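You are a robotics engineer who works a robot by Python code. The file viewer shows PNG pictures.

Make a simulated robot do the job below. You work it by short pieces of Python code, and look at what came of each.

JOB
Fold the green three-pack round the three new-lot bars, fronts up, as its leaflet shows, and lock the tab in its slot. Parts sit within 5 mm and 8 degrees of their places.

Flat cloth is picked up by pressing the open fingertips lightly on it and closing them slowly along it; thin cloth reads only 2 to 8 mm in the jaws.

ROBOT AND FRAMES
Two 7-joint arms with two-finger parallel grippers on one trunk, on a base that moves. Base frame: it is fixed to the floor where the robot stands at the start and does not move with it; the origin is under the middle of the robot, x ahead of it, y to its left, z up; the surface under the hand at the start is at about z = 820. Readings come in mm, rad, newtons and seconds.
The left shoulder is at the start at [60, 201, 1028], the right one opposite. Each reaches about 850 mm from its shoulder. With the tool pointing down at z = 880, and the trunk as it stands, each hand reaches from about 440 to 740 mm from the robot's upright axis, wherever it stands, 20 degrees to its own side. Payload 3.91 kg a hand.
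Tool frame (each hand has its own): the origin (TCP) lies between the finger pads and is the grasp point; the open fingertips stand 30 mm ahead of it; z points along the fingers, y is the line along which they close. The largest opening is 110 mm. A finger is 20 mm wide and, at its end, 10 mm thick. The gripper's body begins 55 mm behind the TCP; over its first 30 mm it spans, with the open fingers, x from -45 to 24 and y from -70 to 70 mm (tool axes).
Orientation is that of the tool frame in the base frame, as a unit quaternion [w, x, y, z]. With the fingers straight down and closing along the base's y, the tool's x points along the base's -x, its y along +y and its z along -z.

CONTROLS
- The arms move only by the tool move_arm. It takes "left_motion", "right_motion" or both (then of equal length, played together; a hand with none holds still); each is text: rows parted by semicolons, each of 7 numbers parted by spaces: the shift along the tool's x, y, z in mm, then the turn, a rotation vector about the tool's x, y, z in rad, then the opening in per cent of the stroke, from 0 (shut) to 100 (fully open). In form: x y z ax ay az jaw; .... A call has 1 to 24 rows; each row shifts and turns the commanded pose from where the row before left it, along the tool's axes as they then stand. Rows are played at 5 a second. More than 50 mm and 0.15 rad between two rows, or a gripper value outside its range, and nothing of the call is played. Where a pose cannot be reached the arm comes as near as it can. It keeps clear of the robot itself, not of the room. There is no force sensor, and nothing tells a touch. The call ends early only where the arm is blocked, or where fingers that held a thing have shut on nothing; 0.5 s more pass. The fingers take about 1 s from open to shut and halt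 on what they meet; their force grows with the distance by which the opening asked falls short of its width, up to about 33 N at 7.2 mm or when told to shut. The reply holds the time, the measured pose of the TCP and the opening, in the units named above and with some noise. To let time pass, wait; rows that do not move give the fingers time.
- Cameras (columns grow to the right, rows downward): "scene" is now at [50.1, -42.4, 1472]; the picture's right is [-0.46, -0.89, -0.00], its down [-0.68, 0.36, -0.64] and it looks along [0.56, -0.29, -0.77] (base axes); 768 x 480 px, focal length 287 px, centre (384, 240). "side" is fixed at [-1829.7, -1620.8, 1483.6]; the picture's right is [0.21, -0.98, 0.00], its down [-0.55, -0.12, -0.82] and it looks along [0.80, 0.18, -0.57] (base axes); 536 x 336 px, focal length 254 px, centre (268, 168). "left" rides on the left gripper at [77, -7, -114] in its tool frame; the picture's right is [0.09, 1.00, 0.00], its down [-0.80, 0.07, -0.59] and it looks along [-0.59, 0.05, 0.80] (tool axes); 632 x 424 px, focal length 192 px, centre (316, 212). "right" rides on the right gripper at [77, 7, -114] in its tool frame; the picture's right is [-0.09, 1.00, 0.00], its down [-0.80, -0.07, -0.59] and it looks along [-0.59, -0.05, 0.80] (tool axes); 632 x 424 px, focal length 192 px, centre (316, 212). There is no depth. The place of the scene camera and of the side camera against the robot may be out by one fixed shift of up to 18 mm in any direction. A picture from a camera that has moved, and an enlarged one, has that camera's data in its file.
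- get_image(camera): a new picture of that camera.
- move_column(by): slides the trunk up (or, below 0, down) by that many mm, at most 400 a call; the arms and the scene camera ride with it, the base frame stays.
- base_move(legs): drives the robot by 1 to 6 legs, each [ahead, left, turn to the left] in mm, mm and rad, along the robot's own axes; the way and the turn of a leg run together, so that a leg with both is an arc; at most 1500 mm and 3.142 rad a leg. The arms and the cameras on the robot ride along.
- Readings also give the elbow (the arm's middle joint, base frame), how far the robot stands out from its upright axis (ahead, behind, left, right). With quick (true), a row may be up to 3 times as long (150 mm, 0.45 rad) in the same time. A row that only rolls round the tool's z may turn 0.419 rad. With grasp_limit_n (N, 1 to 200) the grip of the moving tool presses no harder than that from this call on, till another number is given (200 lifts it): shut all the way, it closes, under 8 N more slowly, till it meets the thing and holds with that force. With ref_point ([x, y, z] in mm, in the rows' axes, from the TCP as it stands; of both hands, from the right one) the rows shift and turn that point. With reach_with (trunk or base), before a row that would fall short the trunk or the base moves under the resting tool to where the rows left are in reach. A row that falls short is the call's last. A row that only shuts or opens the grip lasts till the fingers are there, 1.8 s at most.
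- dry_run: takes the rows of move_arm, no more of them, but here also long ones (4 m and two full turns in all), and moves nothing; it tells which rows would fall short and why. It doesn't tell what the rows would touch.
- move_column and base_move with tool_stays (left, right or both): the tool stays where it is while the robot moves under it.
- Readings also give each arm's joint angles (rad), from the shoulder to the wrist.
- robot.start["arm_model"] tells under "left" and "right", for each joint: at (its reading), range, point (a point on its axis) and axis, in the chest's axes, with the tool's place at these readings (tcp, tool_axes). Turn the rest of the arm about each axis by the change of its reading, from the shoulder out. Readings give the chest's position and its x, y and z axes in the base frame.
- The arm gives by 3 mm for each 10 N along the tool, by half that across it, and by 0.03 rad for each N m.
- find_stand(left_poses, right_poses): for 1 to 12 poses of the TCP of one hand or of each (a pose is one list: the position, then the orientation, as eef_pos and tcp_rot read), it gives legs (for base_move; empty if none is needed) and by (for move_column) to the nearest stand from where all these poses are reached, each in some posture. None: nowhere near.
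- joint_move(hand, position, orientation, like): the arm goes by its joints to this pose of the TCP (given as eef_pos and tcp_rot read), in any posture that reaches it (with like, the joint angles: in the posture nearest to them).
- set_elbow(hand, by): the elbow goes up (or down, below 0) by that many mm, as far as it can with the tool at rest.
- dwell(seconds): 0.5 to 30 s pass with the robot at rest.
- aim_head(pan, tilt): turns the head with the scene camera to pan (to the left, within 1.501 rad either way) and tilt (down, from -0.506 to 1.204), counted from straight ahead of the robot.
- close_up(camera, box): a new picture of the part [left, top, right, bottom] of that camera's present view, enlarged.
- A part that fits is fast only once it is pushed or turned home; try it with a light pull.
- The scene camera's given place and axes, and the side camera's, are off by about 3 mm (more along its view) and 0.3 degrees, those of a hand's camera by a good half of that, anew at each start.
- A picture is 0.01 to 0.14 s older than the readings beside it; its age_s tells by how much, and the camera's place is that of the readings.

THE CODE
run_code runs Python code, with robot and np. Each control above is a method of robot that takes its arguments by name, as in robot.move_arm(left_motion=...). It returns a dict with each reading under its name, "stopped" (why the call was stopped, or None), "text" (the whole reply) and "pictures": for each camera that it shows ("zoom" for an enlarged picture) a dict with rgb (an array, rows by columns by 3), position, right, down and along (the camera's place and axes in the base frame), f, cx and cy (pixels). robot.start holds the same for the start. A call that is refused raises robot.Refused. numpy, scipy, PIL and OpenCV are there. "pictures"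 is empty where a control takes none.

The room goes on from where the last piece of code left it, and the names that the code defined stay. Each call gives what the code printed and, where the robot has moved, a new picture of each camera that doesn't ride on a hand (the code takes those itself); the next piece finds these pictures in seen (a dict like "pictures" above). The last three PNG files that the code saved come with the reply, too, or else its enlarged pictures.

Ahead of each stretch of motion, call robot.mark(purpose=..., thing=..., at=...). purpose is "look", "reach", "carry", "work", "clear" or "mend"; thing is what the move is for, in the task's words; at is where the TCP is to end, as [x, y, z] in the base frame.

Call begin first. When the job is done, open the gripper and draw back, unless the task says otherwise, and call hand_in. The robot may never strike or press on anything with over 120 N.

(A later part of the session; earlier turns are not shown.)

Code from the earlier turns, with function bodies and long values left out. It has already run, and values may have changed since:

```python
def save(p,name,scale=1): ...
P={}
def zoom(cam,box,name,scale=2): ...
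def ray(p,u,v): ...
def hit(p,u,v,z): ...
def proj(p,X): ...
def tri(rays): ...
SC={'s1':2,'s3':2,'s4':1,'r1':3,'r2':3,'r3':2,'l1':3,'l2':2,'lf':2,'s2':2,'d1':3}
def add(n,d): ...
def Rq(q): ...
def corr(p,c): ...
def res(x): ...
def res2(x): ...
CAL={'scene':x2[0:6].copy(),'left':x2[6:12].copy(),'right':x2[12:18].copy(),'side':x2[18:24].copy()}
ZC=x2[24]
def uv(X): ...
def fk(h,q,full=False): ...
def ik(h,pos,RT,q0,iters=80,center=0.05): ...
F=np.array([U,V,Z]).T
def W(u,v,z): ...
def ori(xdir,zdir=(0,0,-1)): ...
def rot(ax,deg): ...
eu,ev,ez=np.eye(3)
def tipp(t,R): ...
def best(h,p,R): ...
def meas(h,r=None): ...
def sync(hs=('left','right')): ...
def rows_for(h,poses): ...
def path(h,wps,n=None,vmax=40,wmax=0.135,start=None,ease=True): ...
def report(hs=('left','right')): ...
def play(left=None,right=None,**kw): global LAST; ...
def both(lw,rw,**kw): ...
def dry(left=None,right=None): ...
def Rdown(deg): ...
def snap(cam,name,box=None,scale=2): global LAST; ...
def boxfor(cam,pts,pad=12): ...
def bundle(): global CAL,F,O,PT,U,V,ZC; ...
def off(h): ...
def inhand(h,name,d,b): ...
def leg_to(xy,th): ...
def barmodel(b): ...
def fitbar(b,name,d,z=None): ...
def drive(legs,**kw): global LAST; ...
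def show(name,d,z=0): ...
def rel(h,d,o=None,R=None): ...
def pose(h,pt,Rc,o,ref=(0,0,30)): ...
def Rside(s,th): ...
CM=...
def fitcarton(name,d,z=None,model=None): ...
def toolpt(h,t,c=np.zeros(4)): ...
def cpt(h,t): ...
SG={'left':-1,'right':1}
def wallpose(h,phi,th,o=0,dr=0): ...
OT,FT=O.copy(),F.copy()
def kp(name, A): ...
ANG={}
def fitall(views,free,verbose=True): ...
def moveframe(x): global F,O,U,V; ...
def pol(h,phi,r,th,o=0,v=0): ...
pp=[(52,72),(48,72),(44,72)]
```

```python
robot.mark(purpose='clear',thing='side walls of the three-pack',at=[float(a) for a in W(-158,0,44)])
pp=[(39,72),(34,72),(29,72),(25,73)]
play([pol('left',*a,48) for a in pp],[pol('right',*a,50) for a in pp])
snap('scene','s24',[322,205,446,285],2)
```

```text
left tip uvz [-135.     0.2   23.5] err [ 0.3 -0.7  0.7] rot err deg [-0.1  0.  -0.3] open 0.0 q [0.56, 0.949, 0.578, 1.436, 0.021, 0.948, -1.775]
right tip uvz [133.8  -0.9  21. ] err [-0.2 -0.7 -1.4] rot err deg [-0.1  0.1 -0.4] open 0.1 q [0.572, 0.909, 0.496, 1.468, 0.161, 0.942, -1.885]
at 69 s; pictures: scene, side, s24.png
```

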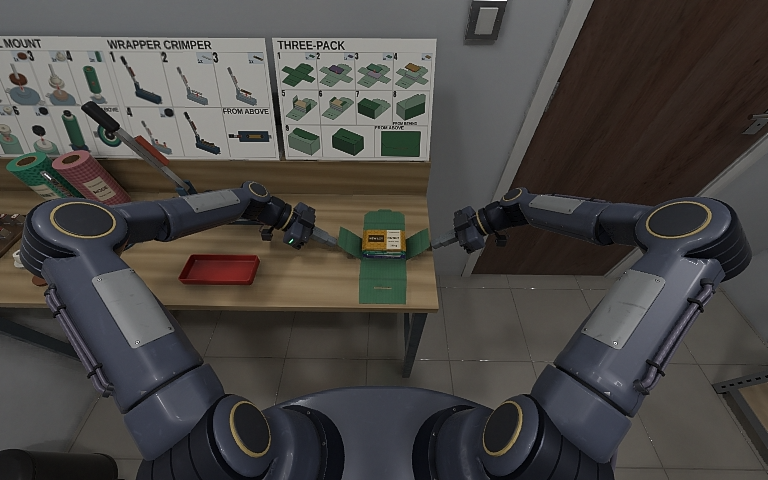

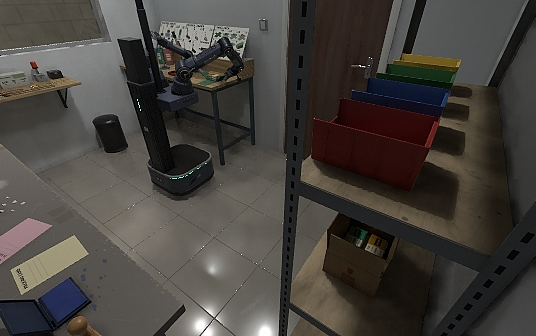

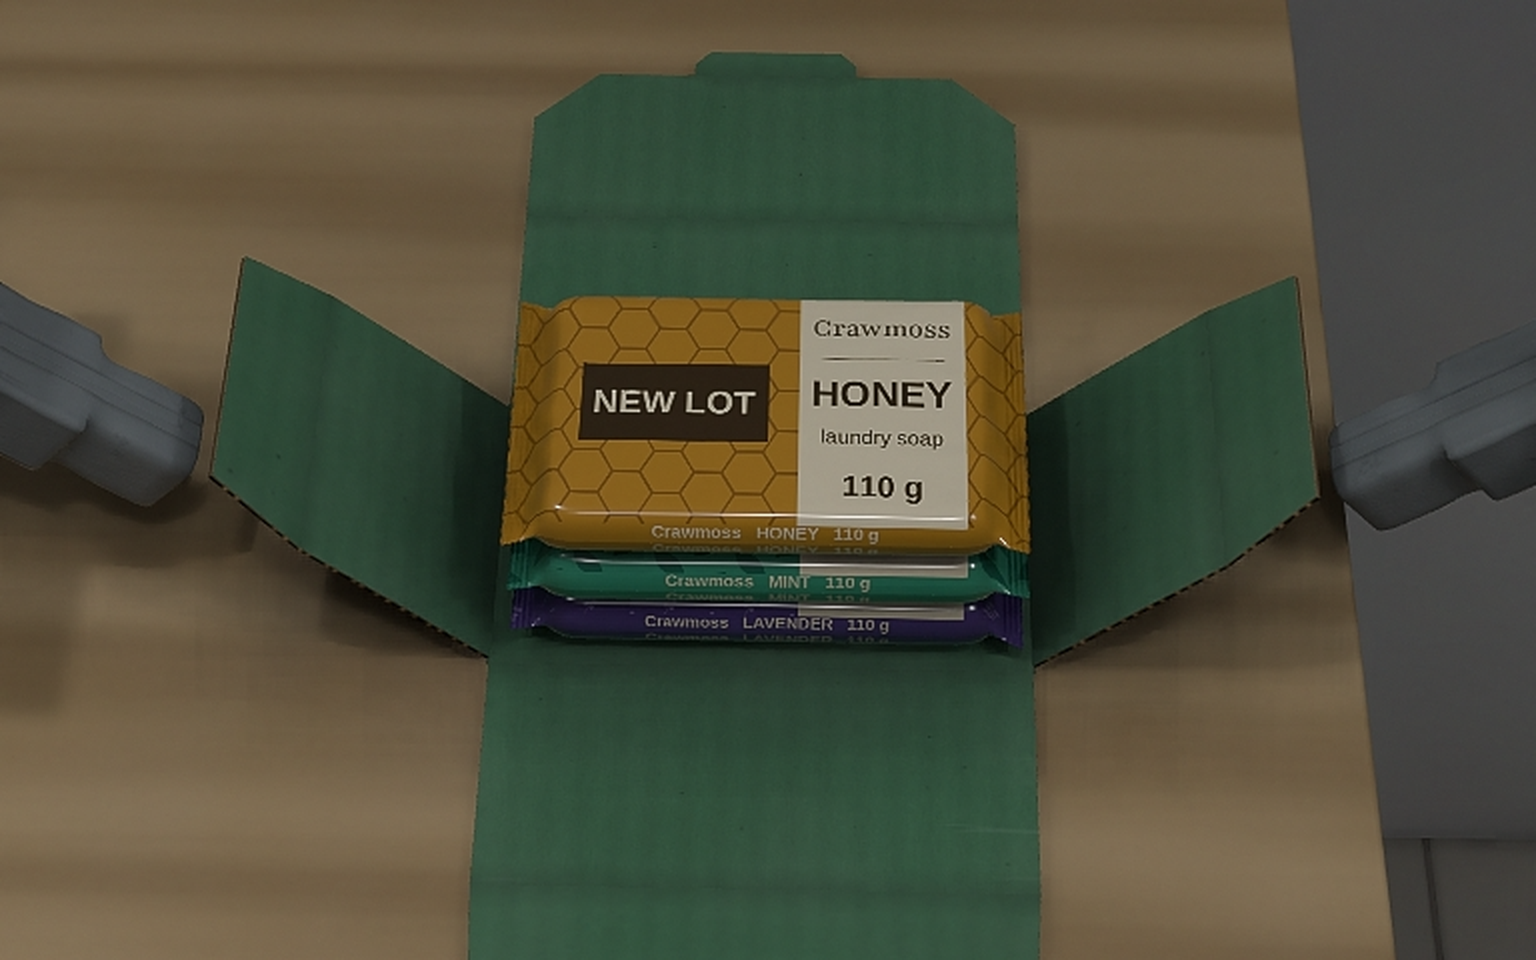

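```python
ANG.update(L2=0,R2=0)
x,_=fitall({'s24':{'Kl1':(534,119),'Kl2':(599,74),'Kr2':(951,80),'Kr1':(1014,124),'C':(1033,667),'D':(488,657),'Lb':(245,256),'Lf':(210,476),'Lcb':(332,294),'Rb':(1295,276),'Rf':(1318,496),'Rcb':(1210,311),'Rcf':(1230,565)}},['L1','L2','R1','R2'])
fitbar('H','s24',{'H3':(499,545),'H4':(522,302),'H1':(1021,313),'H2':(1032,554),'h4':(584,363),'h3':(578,439),'h1':(770,366),'h2':(768,442)},z=ZC+38.5)
snap('scene','s25',[300,100,460,200],2)
snap('side','d11',[190,40,260,90],3)
```

```text
pose [-0.23, 0.08, 0.03] {'L1': 47.2, 'L2': -0.8, 'R1': 44.6, 'R2': 2.9} shifts [[-0.0, 0.0, 0.1]] rms 0.38
H [ 380.2 -646.7  860.2  246.5] uv [ 1.   0.7 38.6] yaw vs carton 359.55 rms 2.12
at 69 s; pictures: s25.png, d11.png
```

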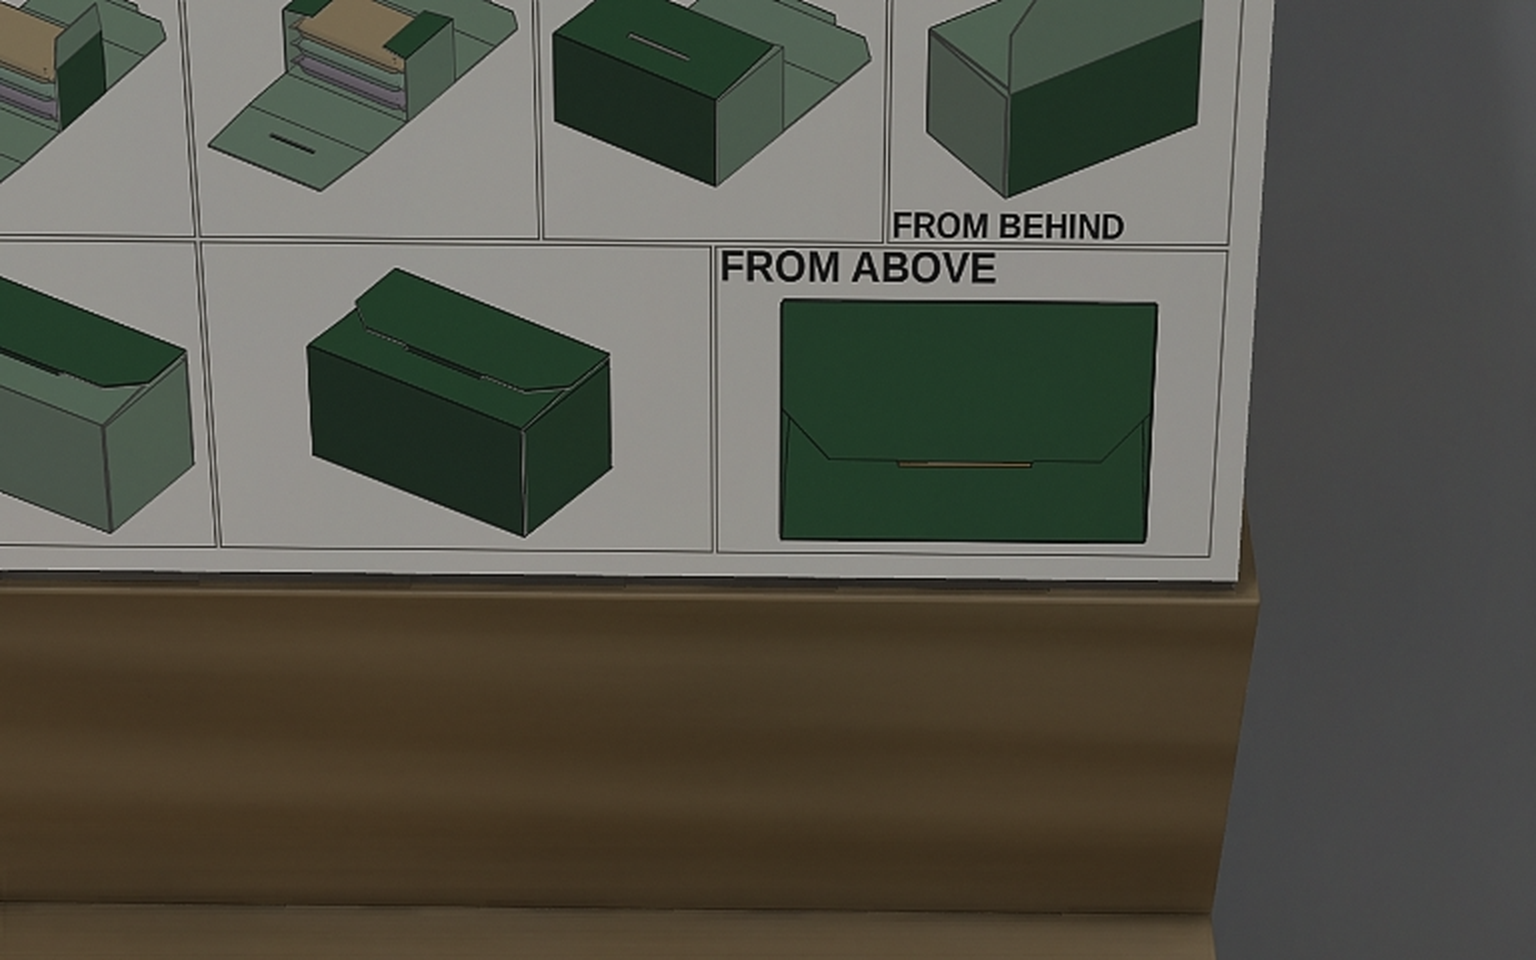

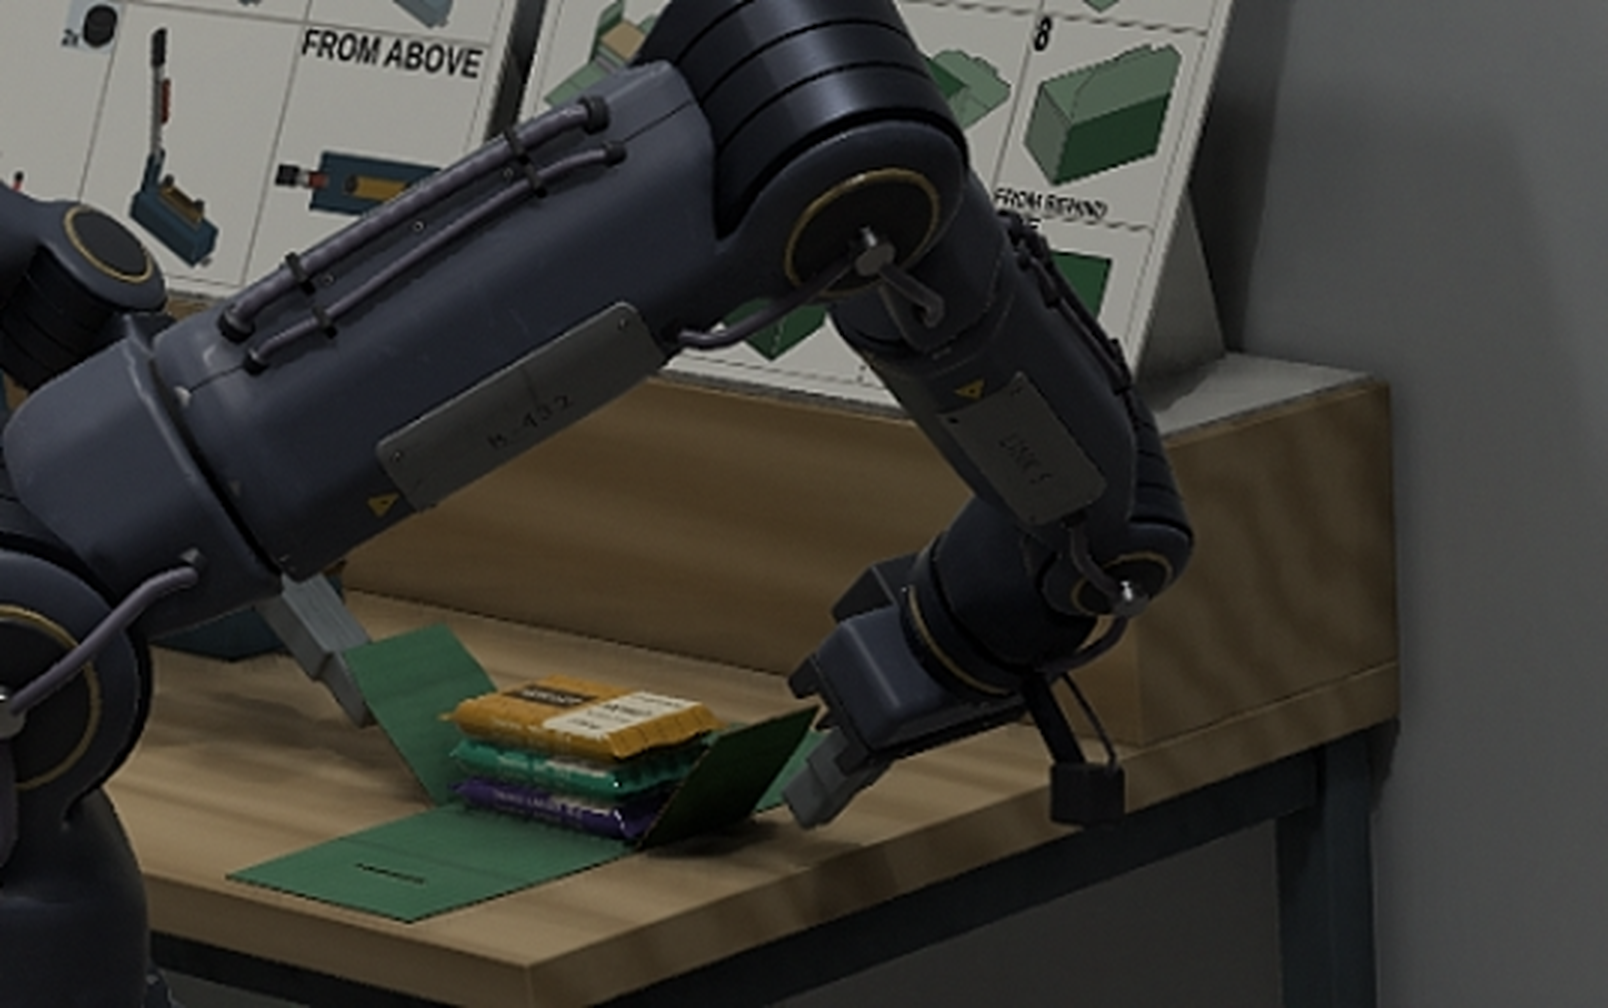

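```python
BIAS={'left':np.array([0.0,-1.0,0.8]),'right':np.array([0.5,0.2,0.5])}
robot.mark(purpose='work',thing='three-pack slid toward the table edge',at=[float(a) for a in W(-83,1,38)])
def wp(h):
    s=SG[h]
    return [pose(h,(s*132,40,22),Rside(s,38),0),pose(h,(s*112,58,15),Rside(s,24),0),pose(h,(s*79,52,8),Rside(s,10),0)]
L,R_=both(wp('left'),wp('right'),vmax=18)
vs=[48,44,38,31,24,17,10,5,1.5]
L+=[pose('left',(-78,v,8),Rside(-1,10),0) for v in vs];R_+=[pose('right',(78,v,8),Rside(1,10),0) for v in vs]
play(L,R_)
snap('scene','s26',[322,215,446,325],2)
```

```text
left tip uvz [-80.    1.9   8.7] err [-2.1 -0.6  1.5] rot err deg [ 0.1 -0.2 -0.1] open 0.0 q [-0.098, 0.883, 0.161, 1.452, -0.38, 0.883, -1.134]
right tip uvz [75.5  1.   7.5] err [-1.8 -0.3 -0.1] rot err deg [ 0.1  0.3 -0.1] open 0.1 q [-0.154, 0.852, 0.028, 1.484, -0.255, 0.845, -1.208]
at 73 s; pictures: scene, side, s26.png
```

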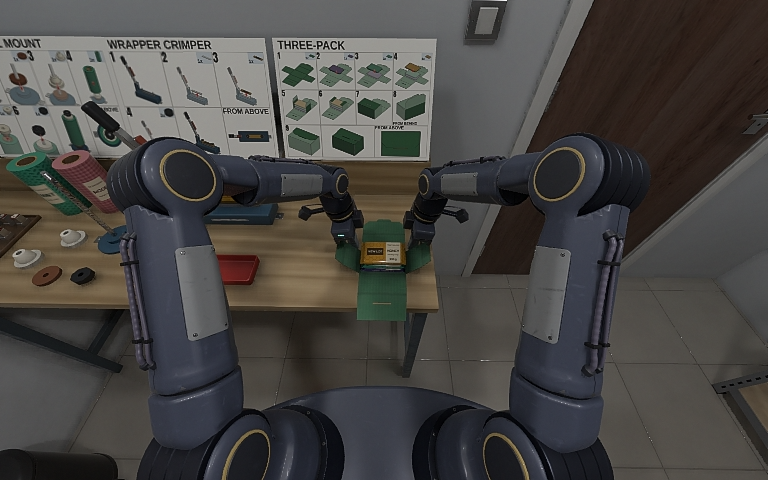

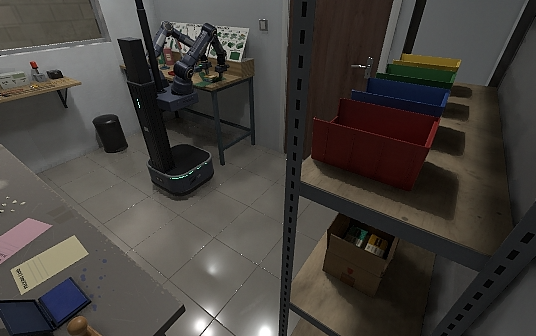

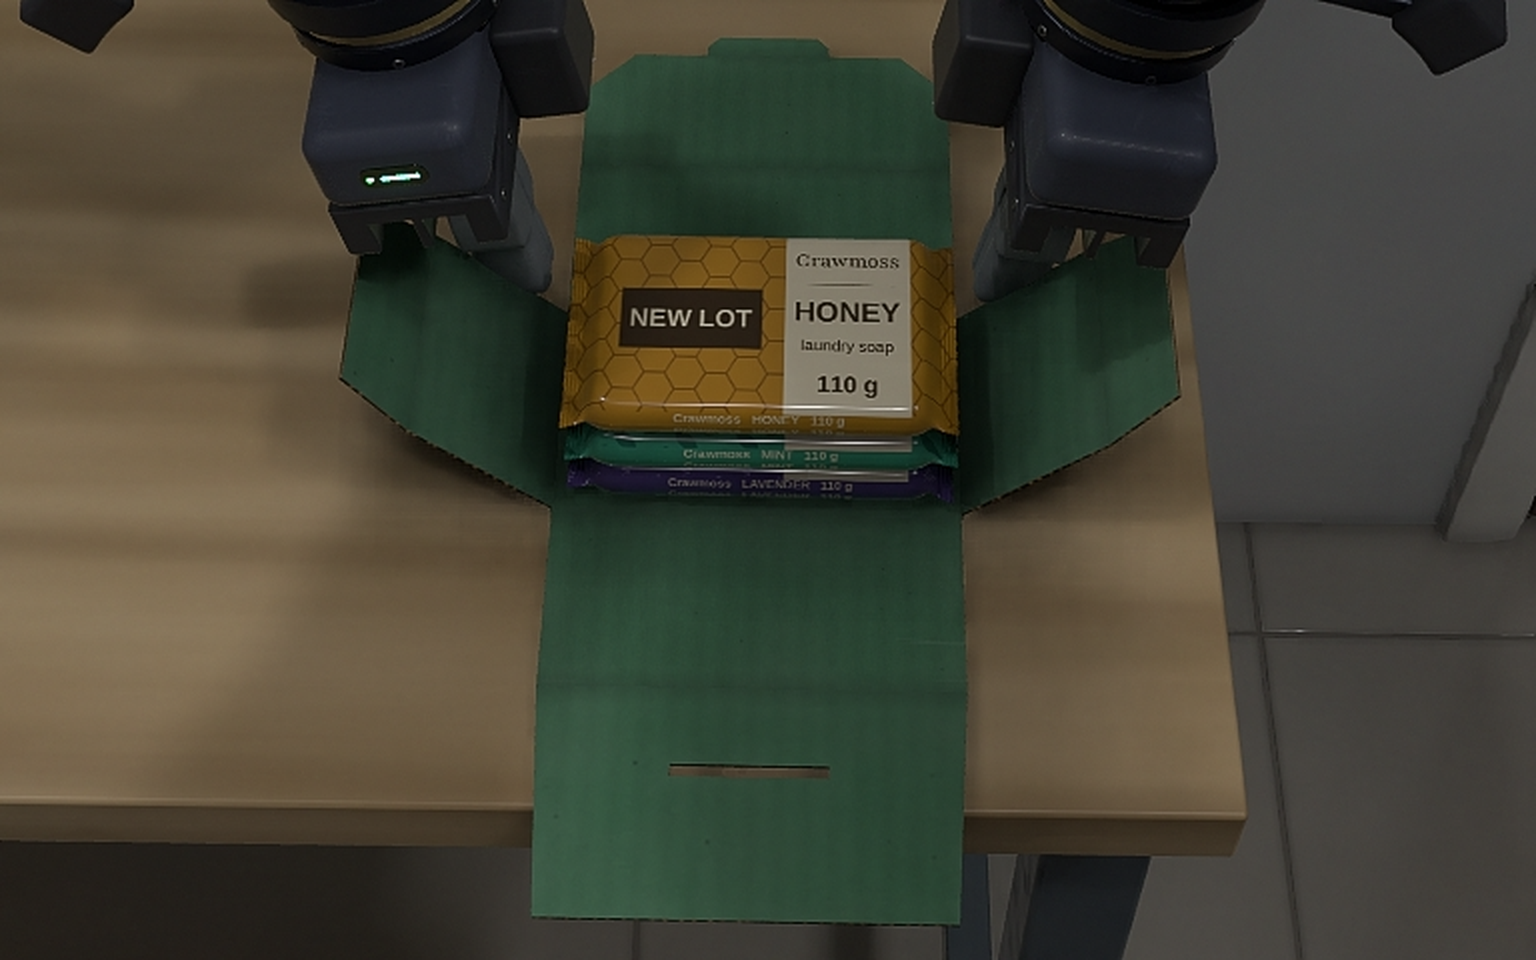

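```python
x,_=fitall({'s26':{'Kl2':(637,55),'Kr2':(901,59),'C':(961,513),'D':(551,505),'Lf':(340,377),'Rf':(1180,395),'Fl':(532,915),'Fr':(959,923),'slotL':(668,769),'slotR':(829,772),'Tl':(721,38),'Tr':(817,39)}},['L1','R1','F1','F2'])
moveframe(x)
show('s26',{'edgeFl':(500,806),'edgeFr':(1000,813),'corner':(1246,817)},z=-1.2)
RV=ori(-ev)
def Rback(a): return rot(eu,-a)@RV     # a>0: the body leans away from the robot
FE=(10,0,30)
lw=[pose('left',(-72,85,22),rot(ez,22)@Rside(-1,6),0),pose('left',(-35,150,20),rot(ez,-25)@Rback(4),0),pose('left',(-3,161,4),Rback(12),0,FE)]
rw=[pose('right',(85,80,20),Rside(1,24),0),pose('right',(49,124,5),Rside(1,45),0,FE)]
L,R_=both(lw,rw,vmax=20);print(len(L));dry(L,R_)
p,R,_=L[-1]
for t in ((-45,0,-70),(-45,0,-110),(-50,0,-205),(0,0,-205)): print(t,FT.T@(p+R@np.array(t)-OT))
```

```text
pose [-1.15, -42.07, -0.05] {'L1': 46.7, 'R1': 43.4, 'F1': -0.1, 'F2': -0.2} shifts [[-0.0, -0.0, 0.0]] rms 0.43
carton on table [  1.2 -38.3   0. ] -0.37
edgeFl [ -68.8 -133.3   -1.2] 
edgeFr [  69.8 -132.6   -1.2] 
corner [ 137.8 -132.4   -1.2] 
14
left hand would fall short: row 11, 12, 13, 14 (row 11: joint 4 at its end (1 is at the shoulder); short by 3.0 mm and 0.035 rad; no clear posture reaches the last pose from here; it does with the base 100.0 mm ahead and 0.0 to the left; it does with the tool turned by [-0.209, -0.489, 0.0] rad about the base axes; with reach_with the robot looks for a place from which the rows are in reach)
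(-45, 0, -70) [ -0.3 198.3  89.6]
(-45, 0, -110) [ -0.2 206.7 128.7]
(-50, 0, -205) [ -0.1 231.3 220.6]
(0, 0, -205) [ -0.4 182.4 231. ]
at 73 s; pictures: scene, side
```

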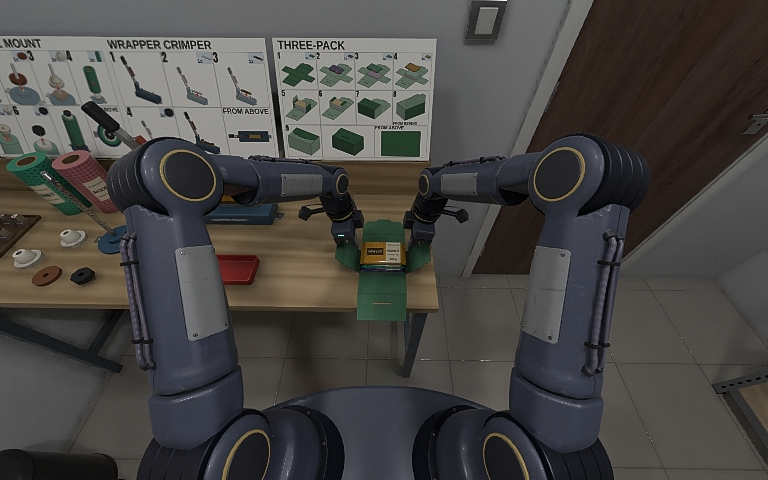

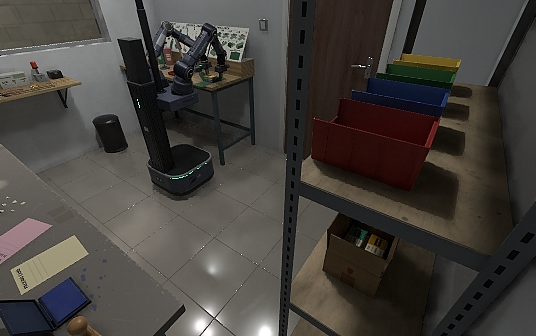

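```python
def Rl(a): return rot(eu,-a)@ori(-eu)
RP=(0,35.4,30)
lw=[pose('left',(-66,85,22),Rside(-1,7),20),pose('left',(-20,150,18),Rl(5),70,RP),pose('left',(-2,160,4),Rl(8),70,RP)]
L,R_=both(lw,rw,vmax=20);dry(L,R_)
robot.mark(purpose='reach',thing='tab and back lid of the three-pack',at=[float(a) for a in L[-1][0]])
play(L,R_)
snap('scene','s27',[350,200,430,255],2)
snap('left','l26',[230,110,400,230],2)
snap('right','r15',[240,140,400,230],2)
```

```text
every row is in reach
left tip uvz [ -4.3 126.3   7.3] err [-2.4  0.2 -0.8] rot err deg [ 0.2 -0.1 -0. ] open 70.6 q [-0.307, 1.365, 0.117, 0.559, -0.394, 1.485, -1.133]
right tip uvz [ 42.4 124.1  13.1] err [1.  0.1 1.5] rot err deg [ 0.1  0.1 -0.4] open 0.1 q [0.25, 1.107, 0.41, 1.122, 0.087, 0.955, -1.662]
at 75 s; pictures: scene, side, s27.png, l26.png, r15.png
```

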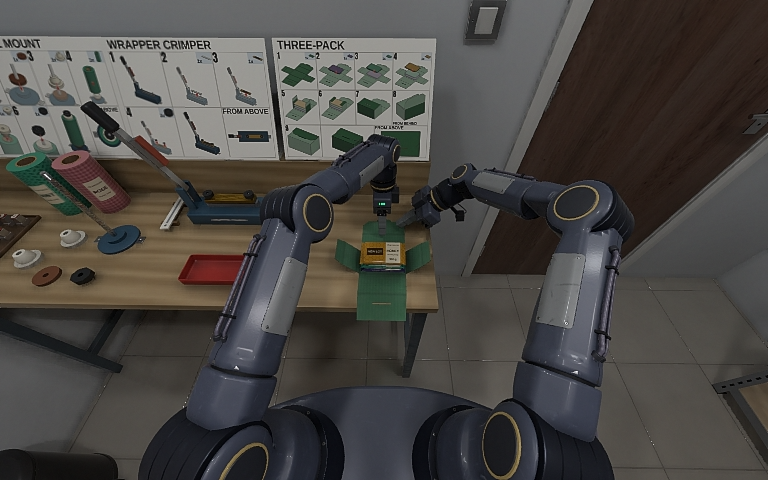

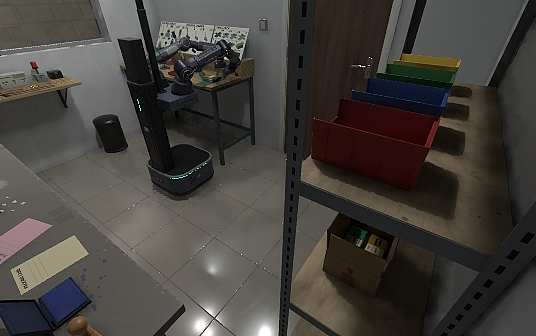

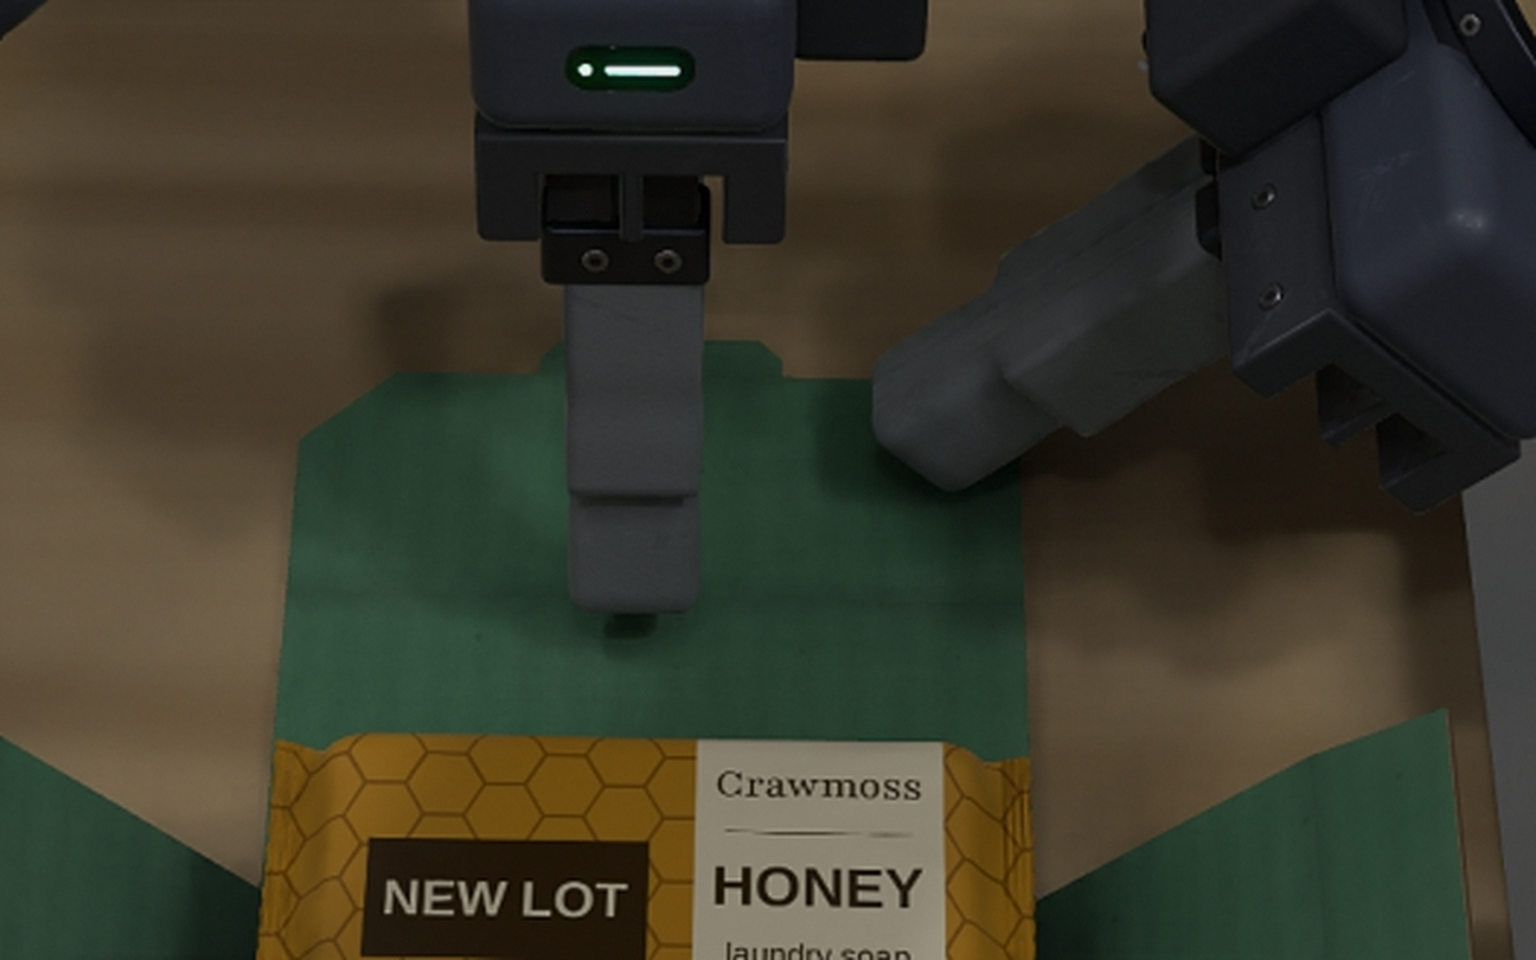

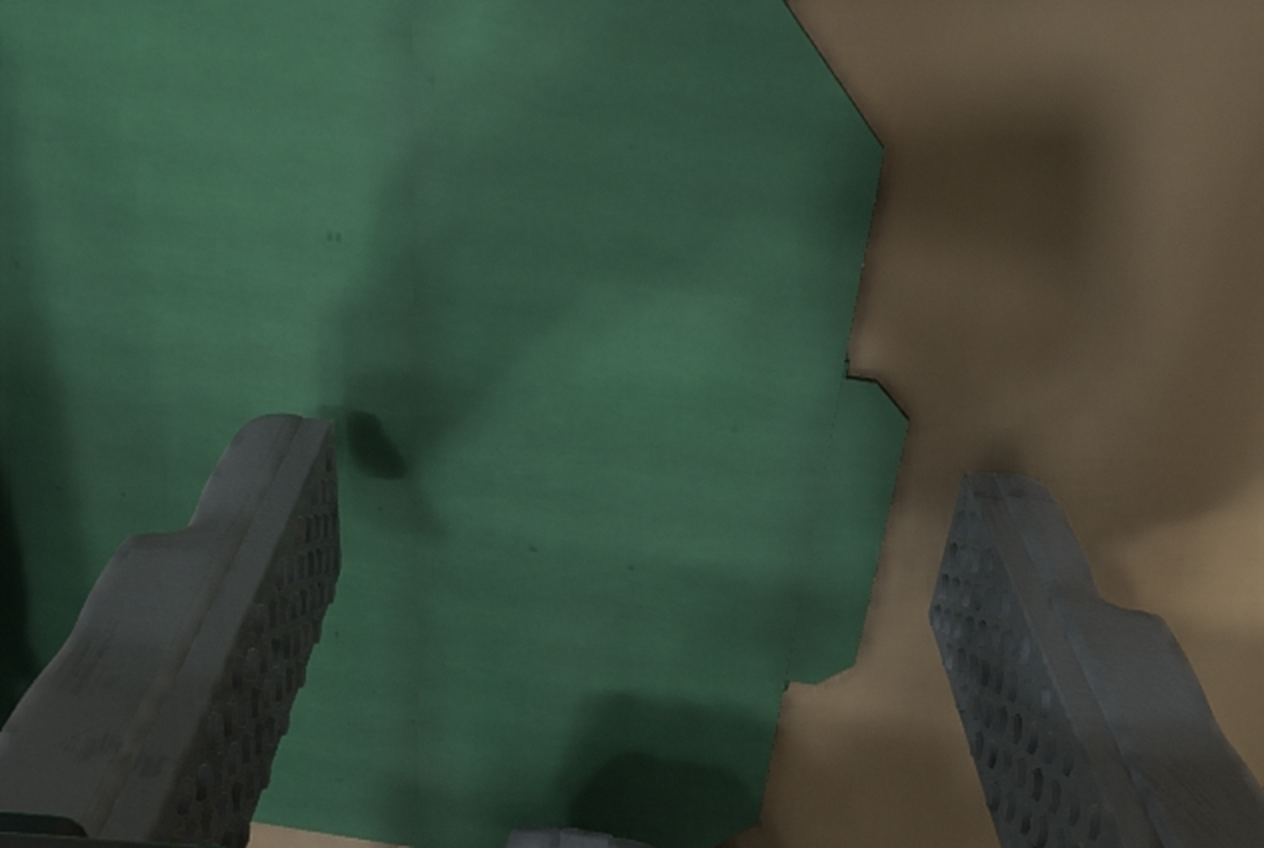

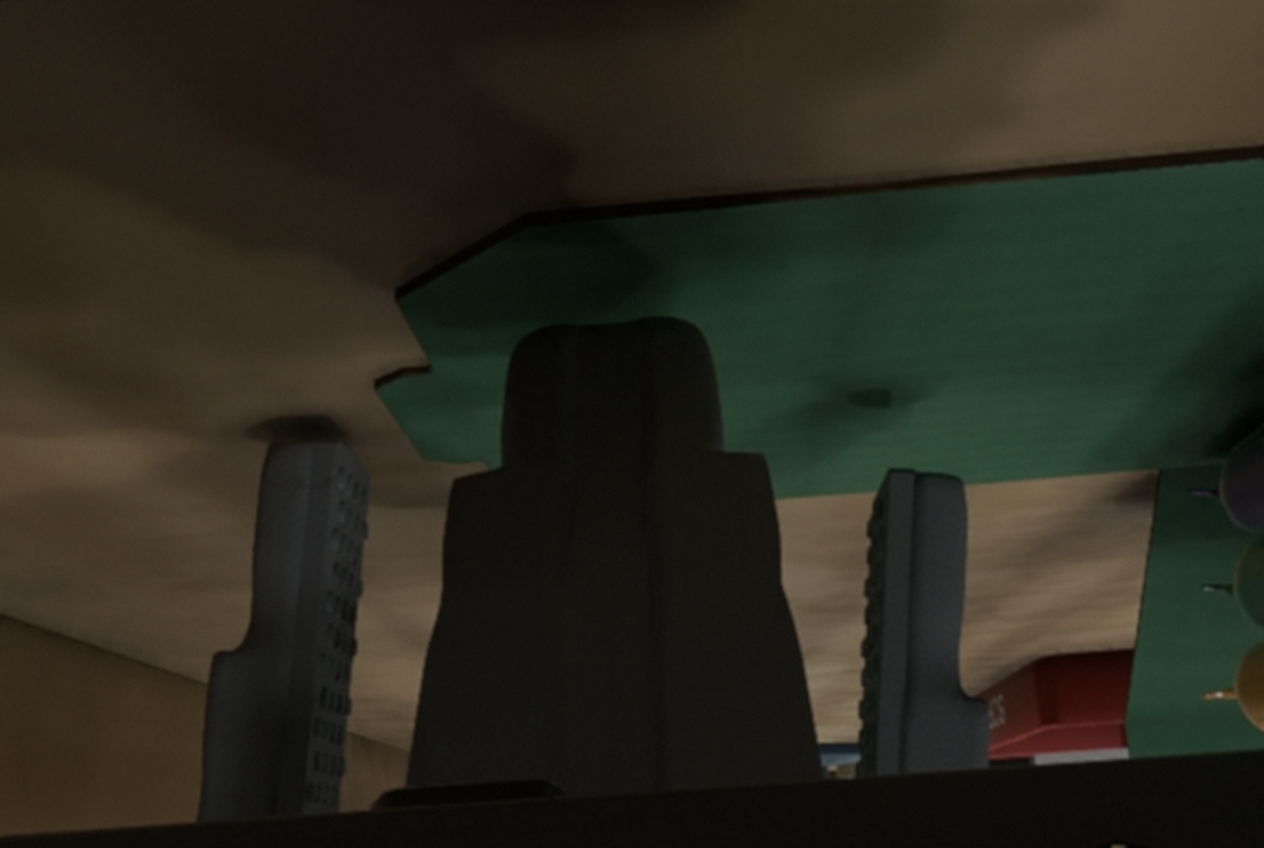

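```python
CM.update({'Tl0':(-21.2,147,0),'Tr0':(21.2,147,0),'Tl':(-17,155.3,0),'Tr':(17,155.3,0)})
cl=fitcarton('l26',{'Kl2':(883,148),'Tl0':(847,379),'Tl':(909,420),'Tr':(856,665),'Tr0':(786,681),'Kr2':(760,825)})
cr=fitcarton('r15',{'Kr1':(526,225),'Kr2':(397,299),'Tr0':(430,374),'Tr':(375,387),'Tl':(421,459),'Tl0':(485,462)})
tl=toolpt('left',RP,cl);tr=toolpt('right',FE,cr);print(tl,tr)
def calib(h,ref,t):
    BIAS[h]=np.array(t)-uv(cpt(h,ref));print(h,'bias',BIAS[h])
calib('left',RP,tl);calib('right',FE,tr)
L,R_=both([pose('left',(0,157.5,1),Rl(2),70,RP),pose('left',(0,157,-1.8),Rl(1.6),70,RP)],[pose('right',(49,124,-1.8),Rside(1,45),0,FE)],vmax=3)
play(L,R_)
snap('left','l27',[300,130,400,210],2)
snap('right','r16',[255,160,335,215],2)
```

```text
l26 carton at [0.57, 1.13, 0.59, 0.05] rms 1.03
r15 carton at [-2.11, 0.16, -0.21, -0.04] rms 0.92
[ -4.7 160.3   2. ] [ 51.5 123.9   6.2]
left bias [-2.7 -0.7 -1.2]
right bias [3.  0.1 1.7]
left tip uvz [  2.1 121.2   1.1] err [-0.5 -1.1  0.7] rot err deg [-0.1  0.3 -0. ] open 70.6 q [-0.326, 1.265, 0.094, 0.794, -0.429, 1.271, -1.054]
right tip uvz [ 39.5 124.3   6.1] err [0.7 0.3 2.4] rot err deg [ 0.1  0.4 -0.3] open 0.1 q [0.25, 1.122, 0.412, 1.117, 0.087, 0.946, -1.667]
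at 77 s; pictures: scene, side, l27.png, r16.png
```

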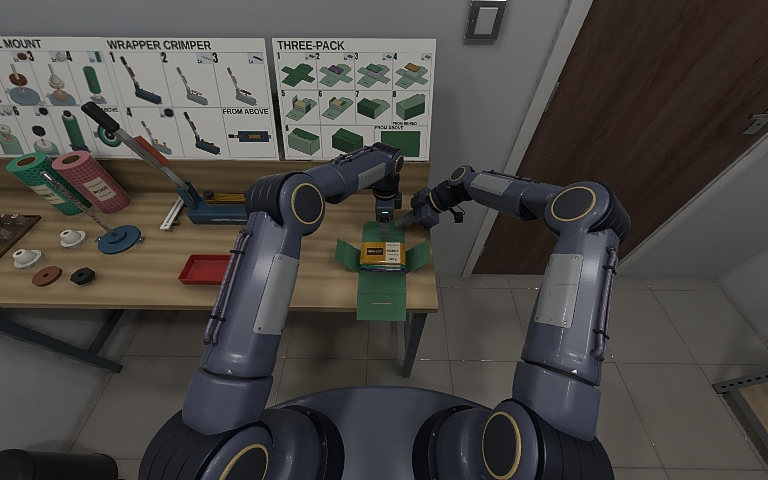

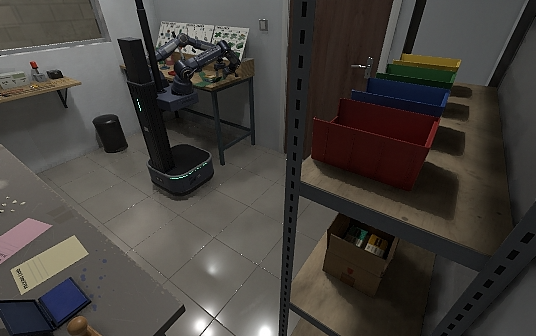

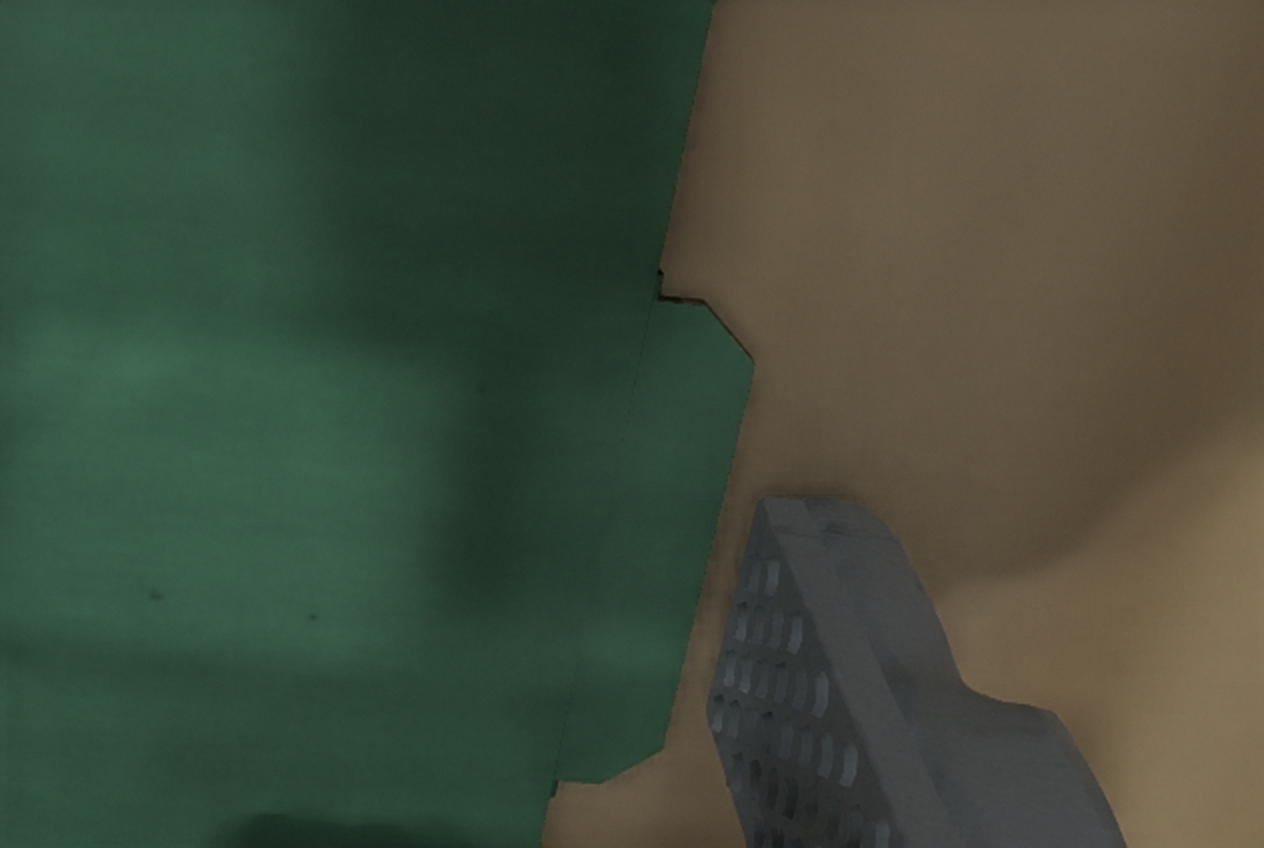

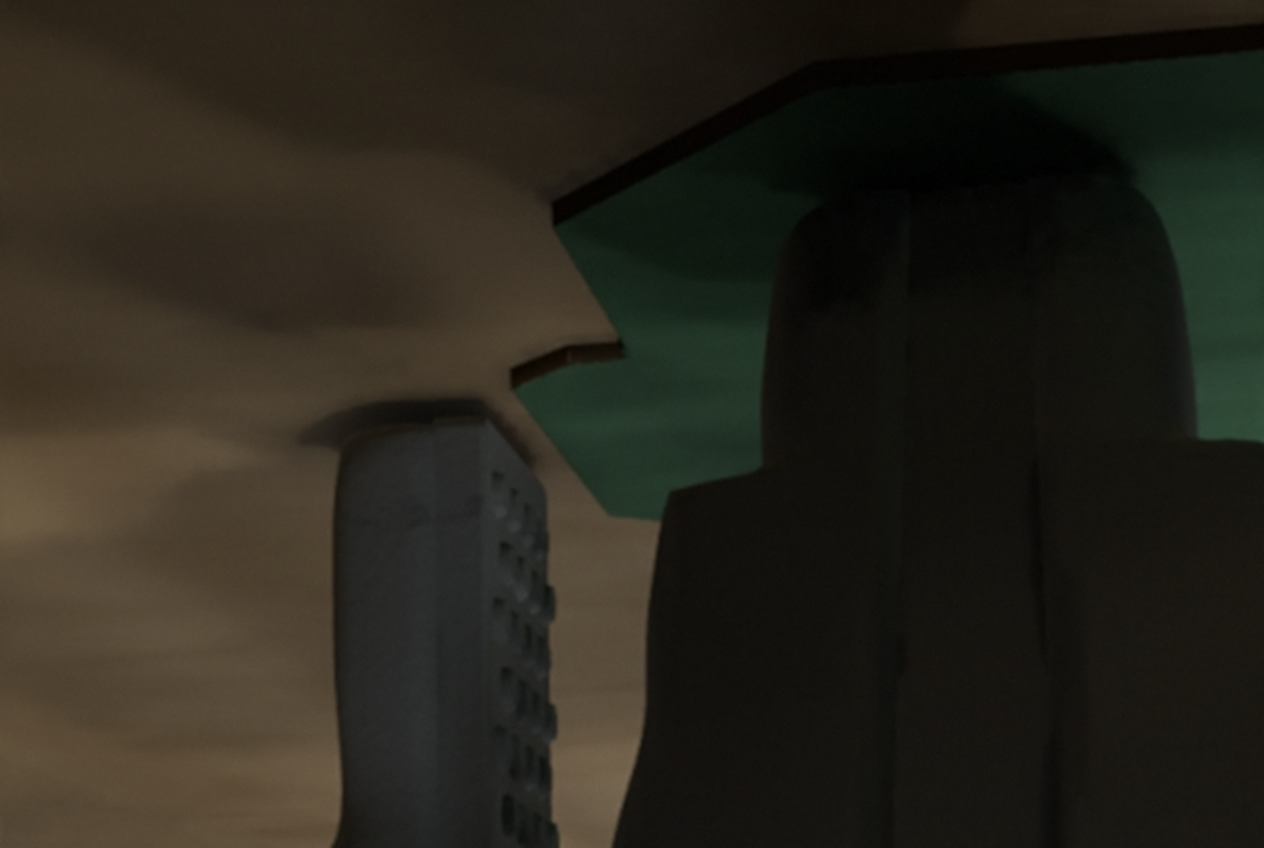

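```python
cr=fitcarton('r16',{'Kr1':(812,86),'Kr2':(552,226),'Tr0':(626,358),'Tr':(511,389),'Tl':(608,515)})
cl=fitcarton('l27',{'Tl0':(658,300),'Tl':(756,365),'Tr':(664,748),'Tr0':(556,781)})
print(toolpt('left',RP,cl),toolpt('right',FE,cr))
def rayc(name,px,c):
    q=corr(P[name],CAL[P[name]['cam']]);o,d=ray(q,px[0]/SC[name],px[1]/SC[name]);Rz=rot(ez,-c[3])
    return Rz@(uv(o)-c[:3]),Rz@F.T@d
def atu(name,px,c,u):
    o,d=rayc(name,px,c);return o+d*(u-o[0])/d[0]
print(tri([rayc('r16',(487,420),cr),rayc('l27',(706,713),cl)]),tri([rayc('r16',(545,487),cr),rayc('l27',(762,497),cl)]))
```

```text
r16 carton at [-1.55, -0.06, -0.74, 0.08] rms 0.92
l27 carton at [0.23, 1.97, -1.69, -0.13] rms 0.26
[  1.5 154.6   1.7] [ 48.2 124.3  -0.3]
(array([ 12.7, 157.8,   0.8]), [np.float64(0.05905683109725142), np.float64(0.05905683109732585)]) (array([ -6.7, 158. ,   0.3]), [np.float64(0.04697942074864152), np.float64(0.046979420748613984)])
at 77 s; pictures: none, as the robot has not moved
```

```python
calib('left',RP,(3,157.9,0.55))
robot.mark(purpose='work',thing='tab of the three-pack, creased',at=[float(a) for a in W(2,106,36)])
play([pose('left',(2,v,z),Rl(1.6),70,RP) for v,z in ((157.2,-1.2),(156.5,-1.9),(155.6,-1.9),(154.8,-1.8),(154.6,-1.6))])
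snap('right','r17',[255,160,335,215],2)
```

```text
left bias [0.3 0.2 1.1]
left tip uvz [  1.2 119.8  -0.1] err [-0.6  0.7  1.6] rot err deg [ 0.1  0.  -0.2] open 70.4 q [-0.323, 1.251, 0.094, 0.826, -0.433, 1.246, -1.049]
at 78 s; pictures: scene, side, r17.png
```

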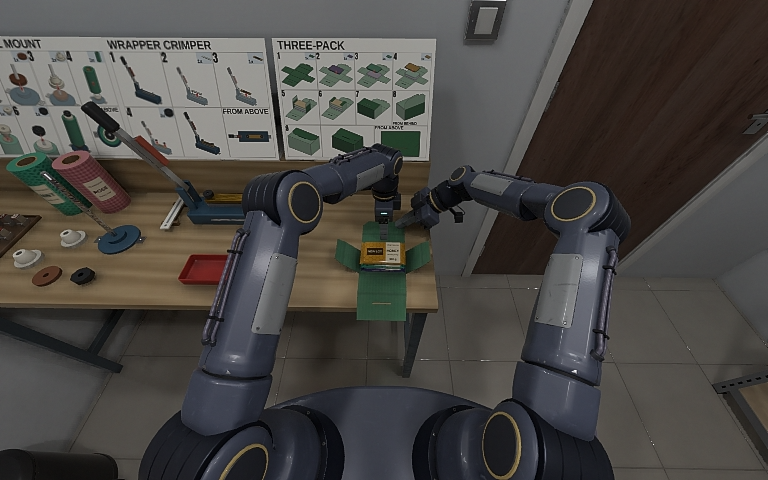

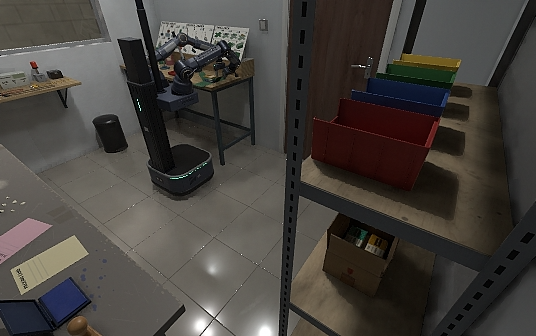

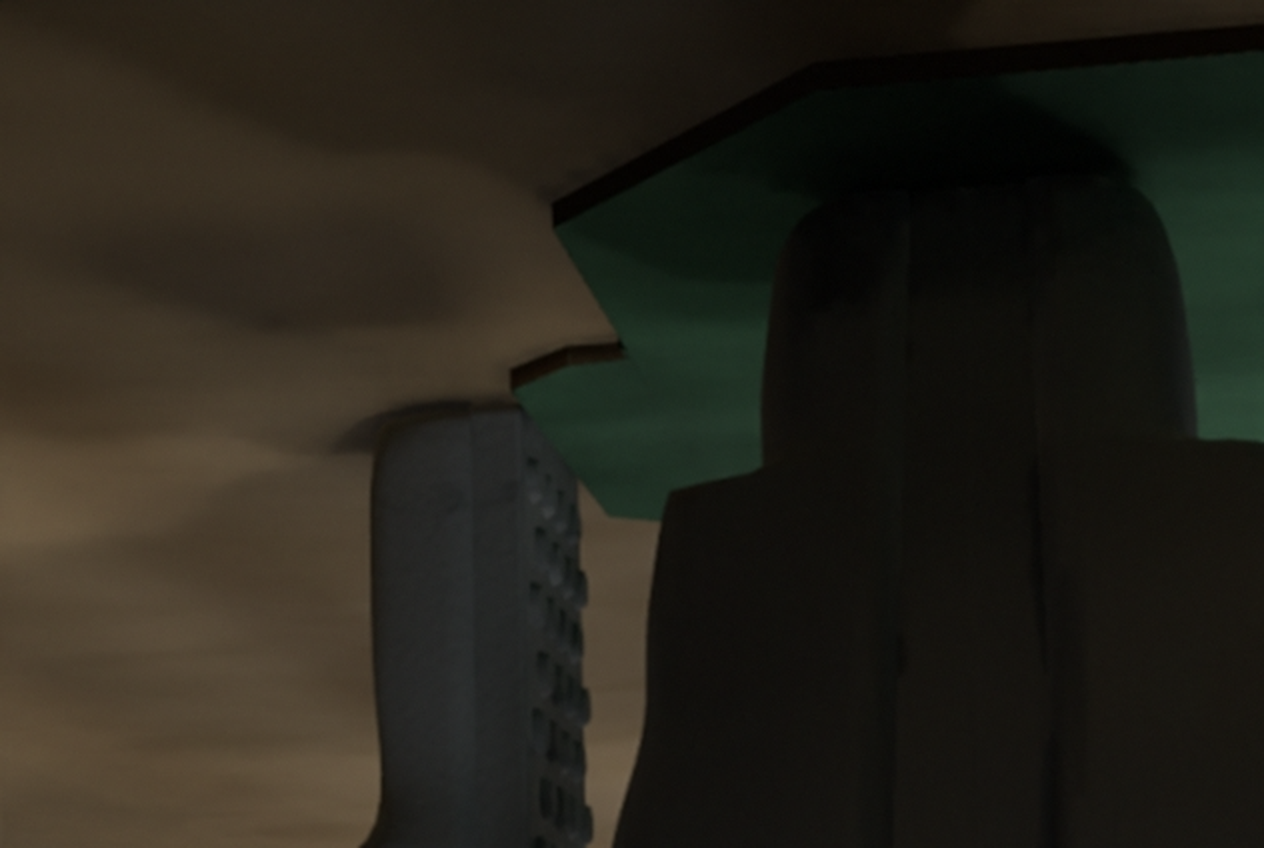

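```python
snap('left','l28',[300,130,400,210],2)
snap('right','r18',[265,165,375,205],3)
```

```text
at 78 s; pictures: l28.png, r18.png
```

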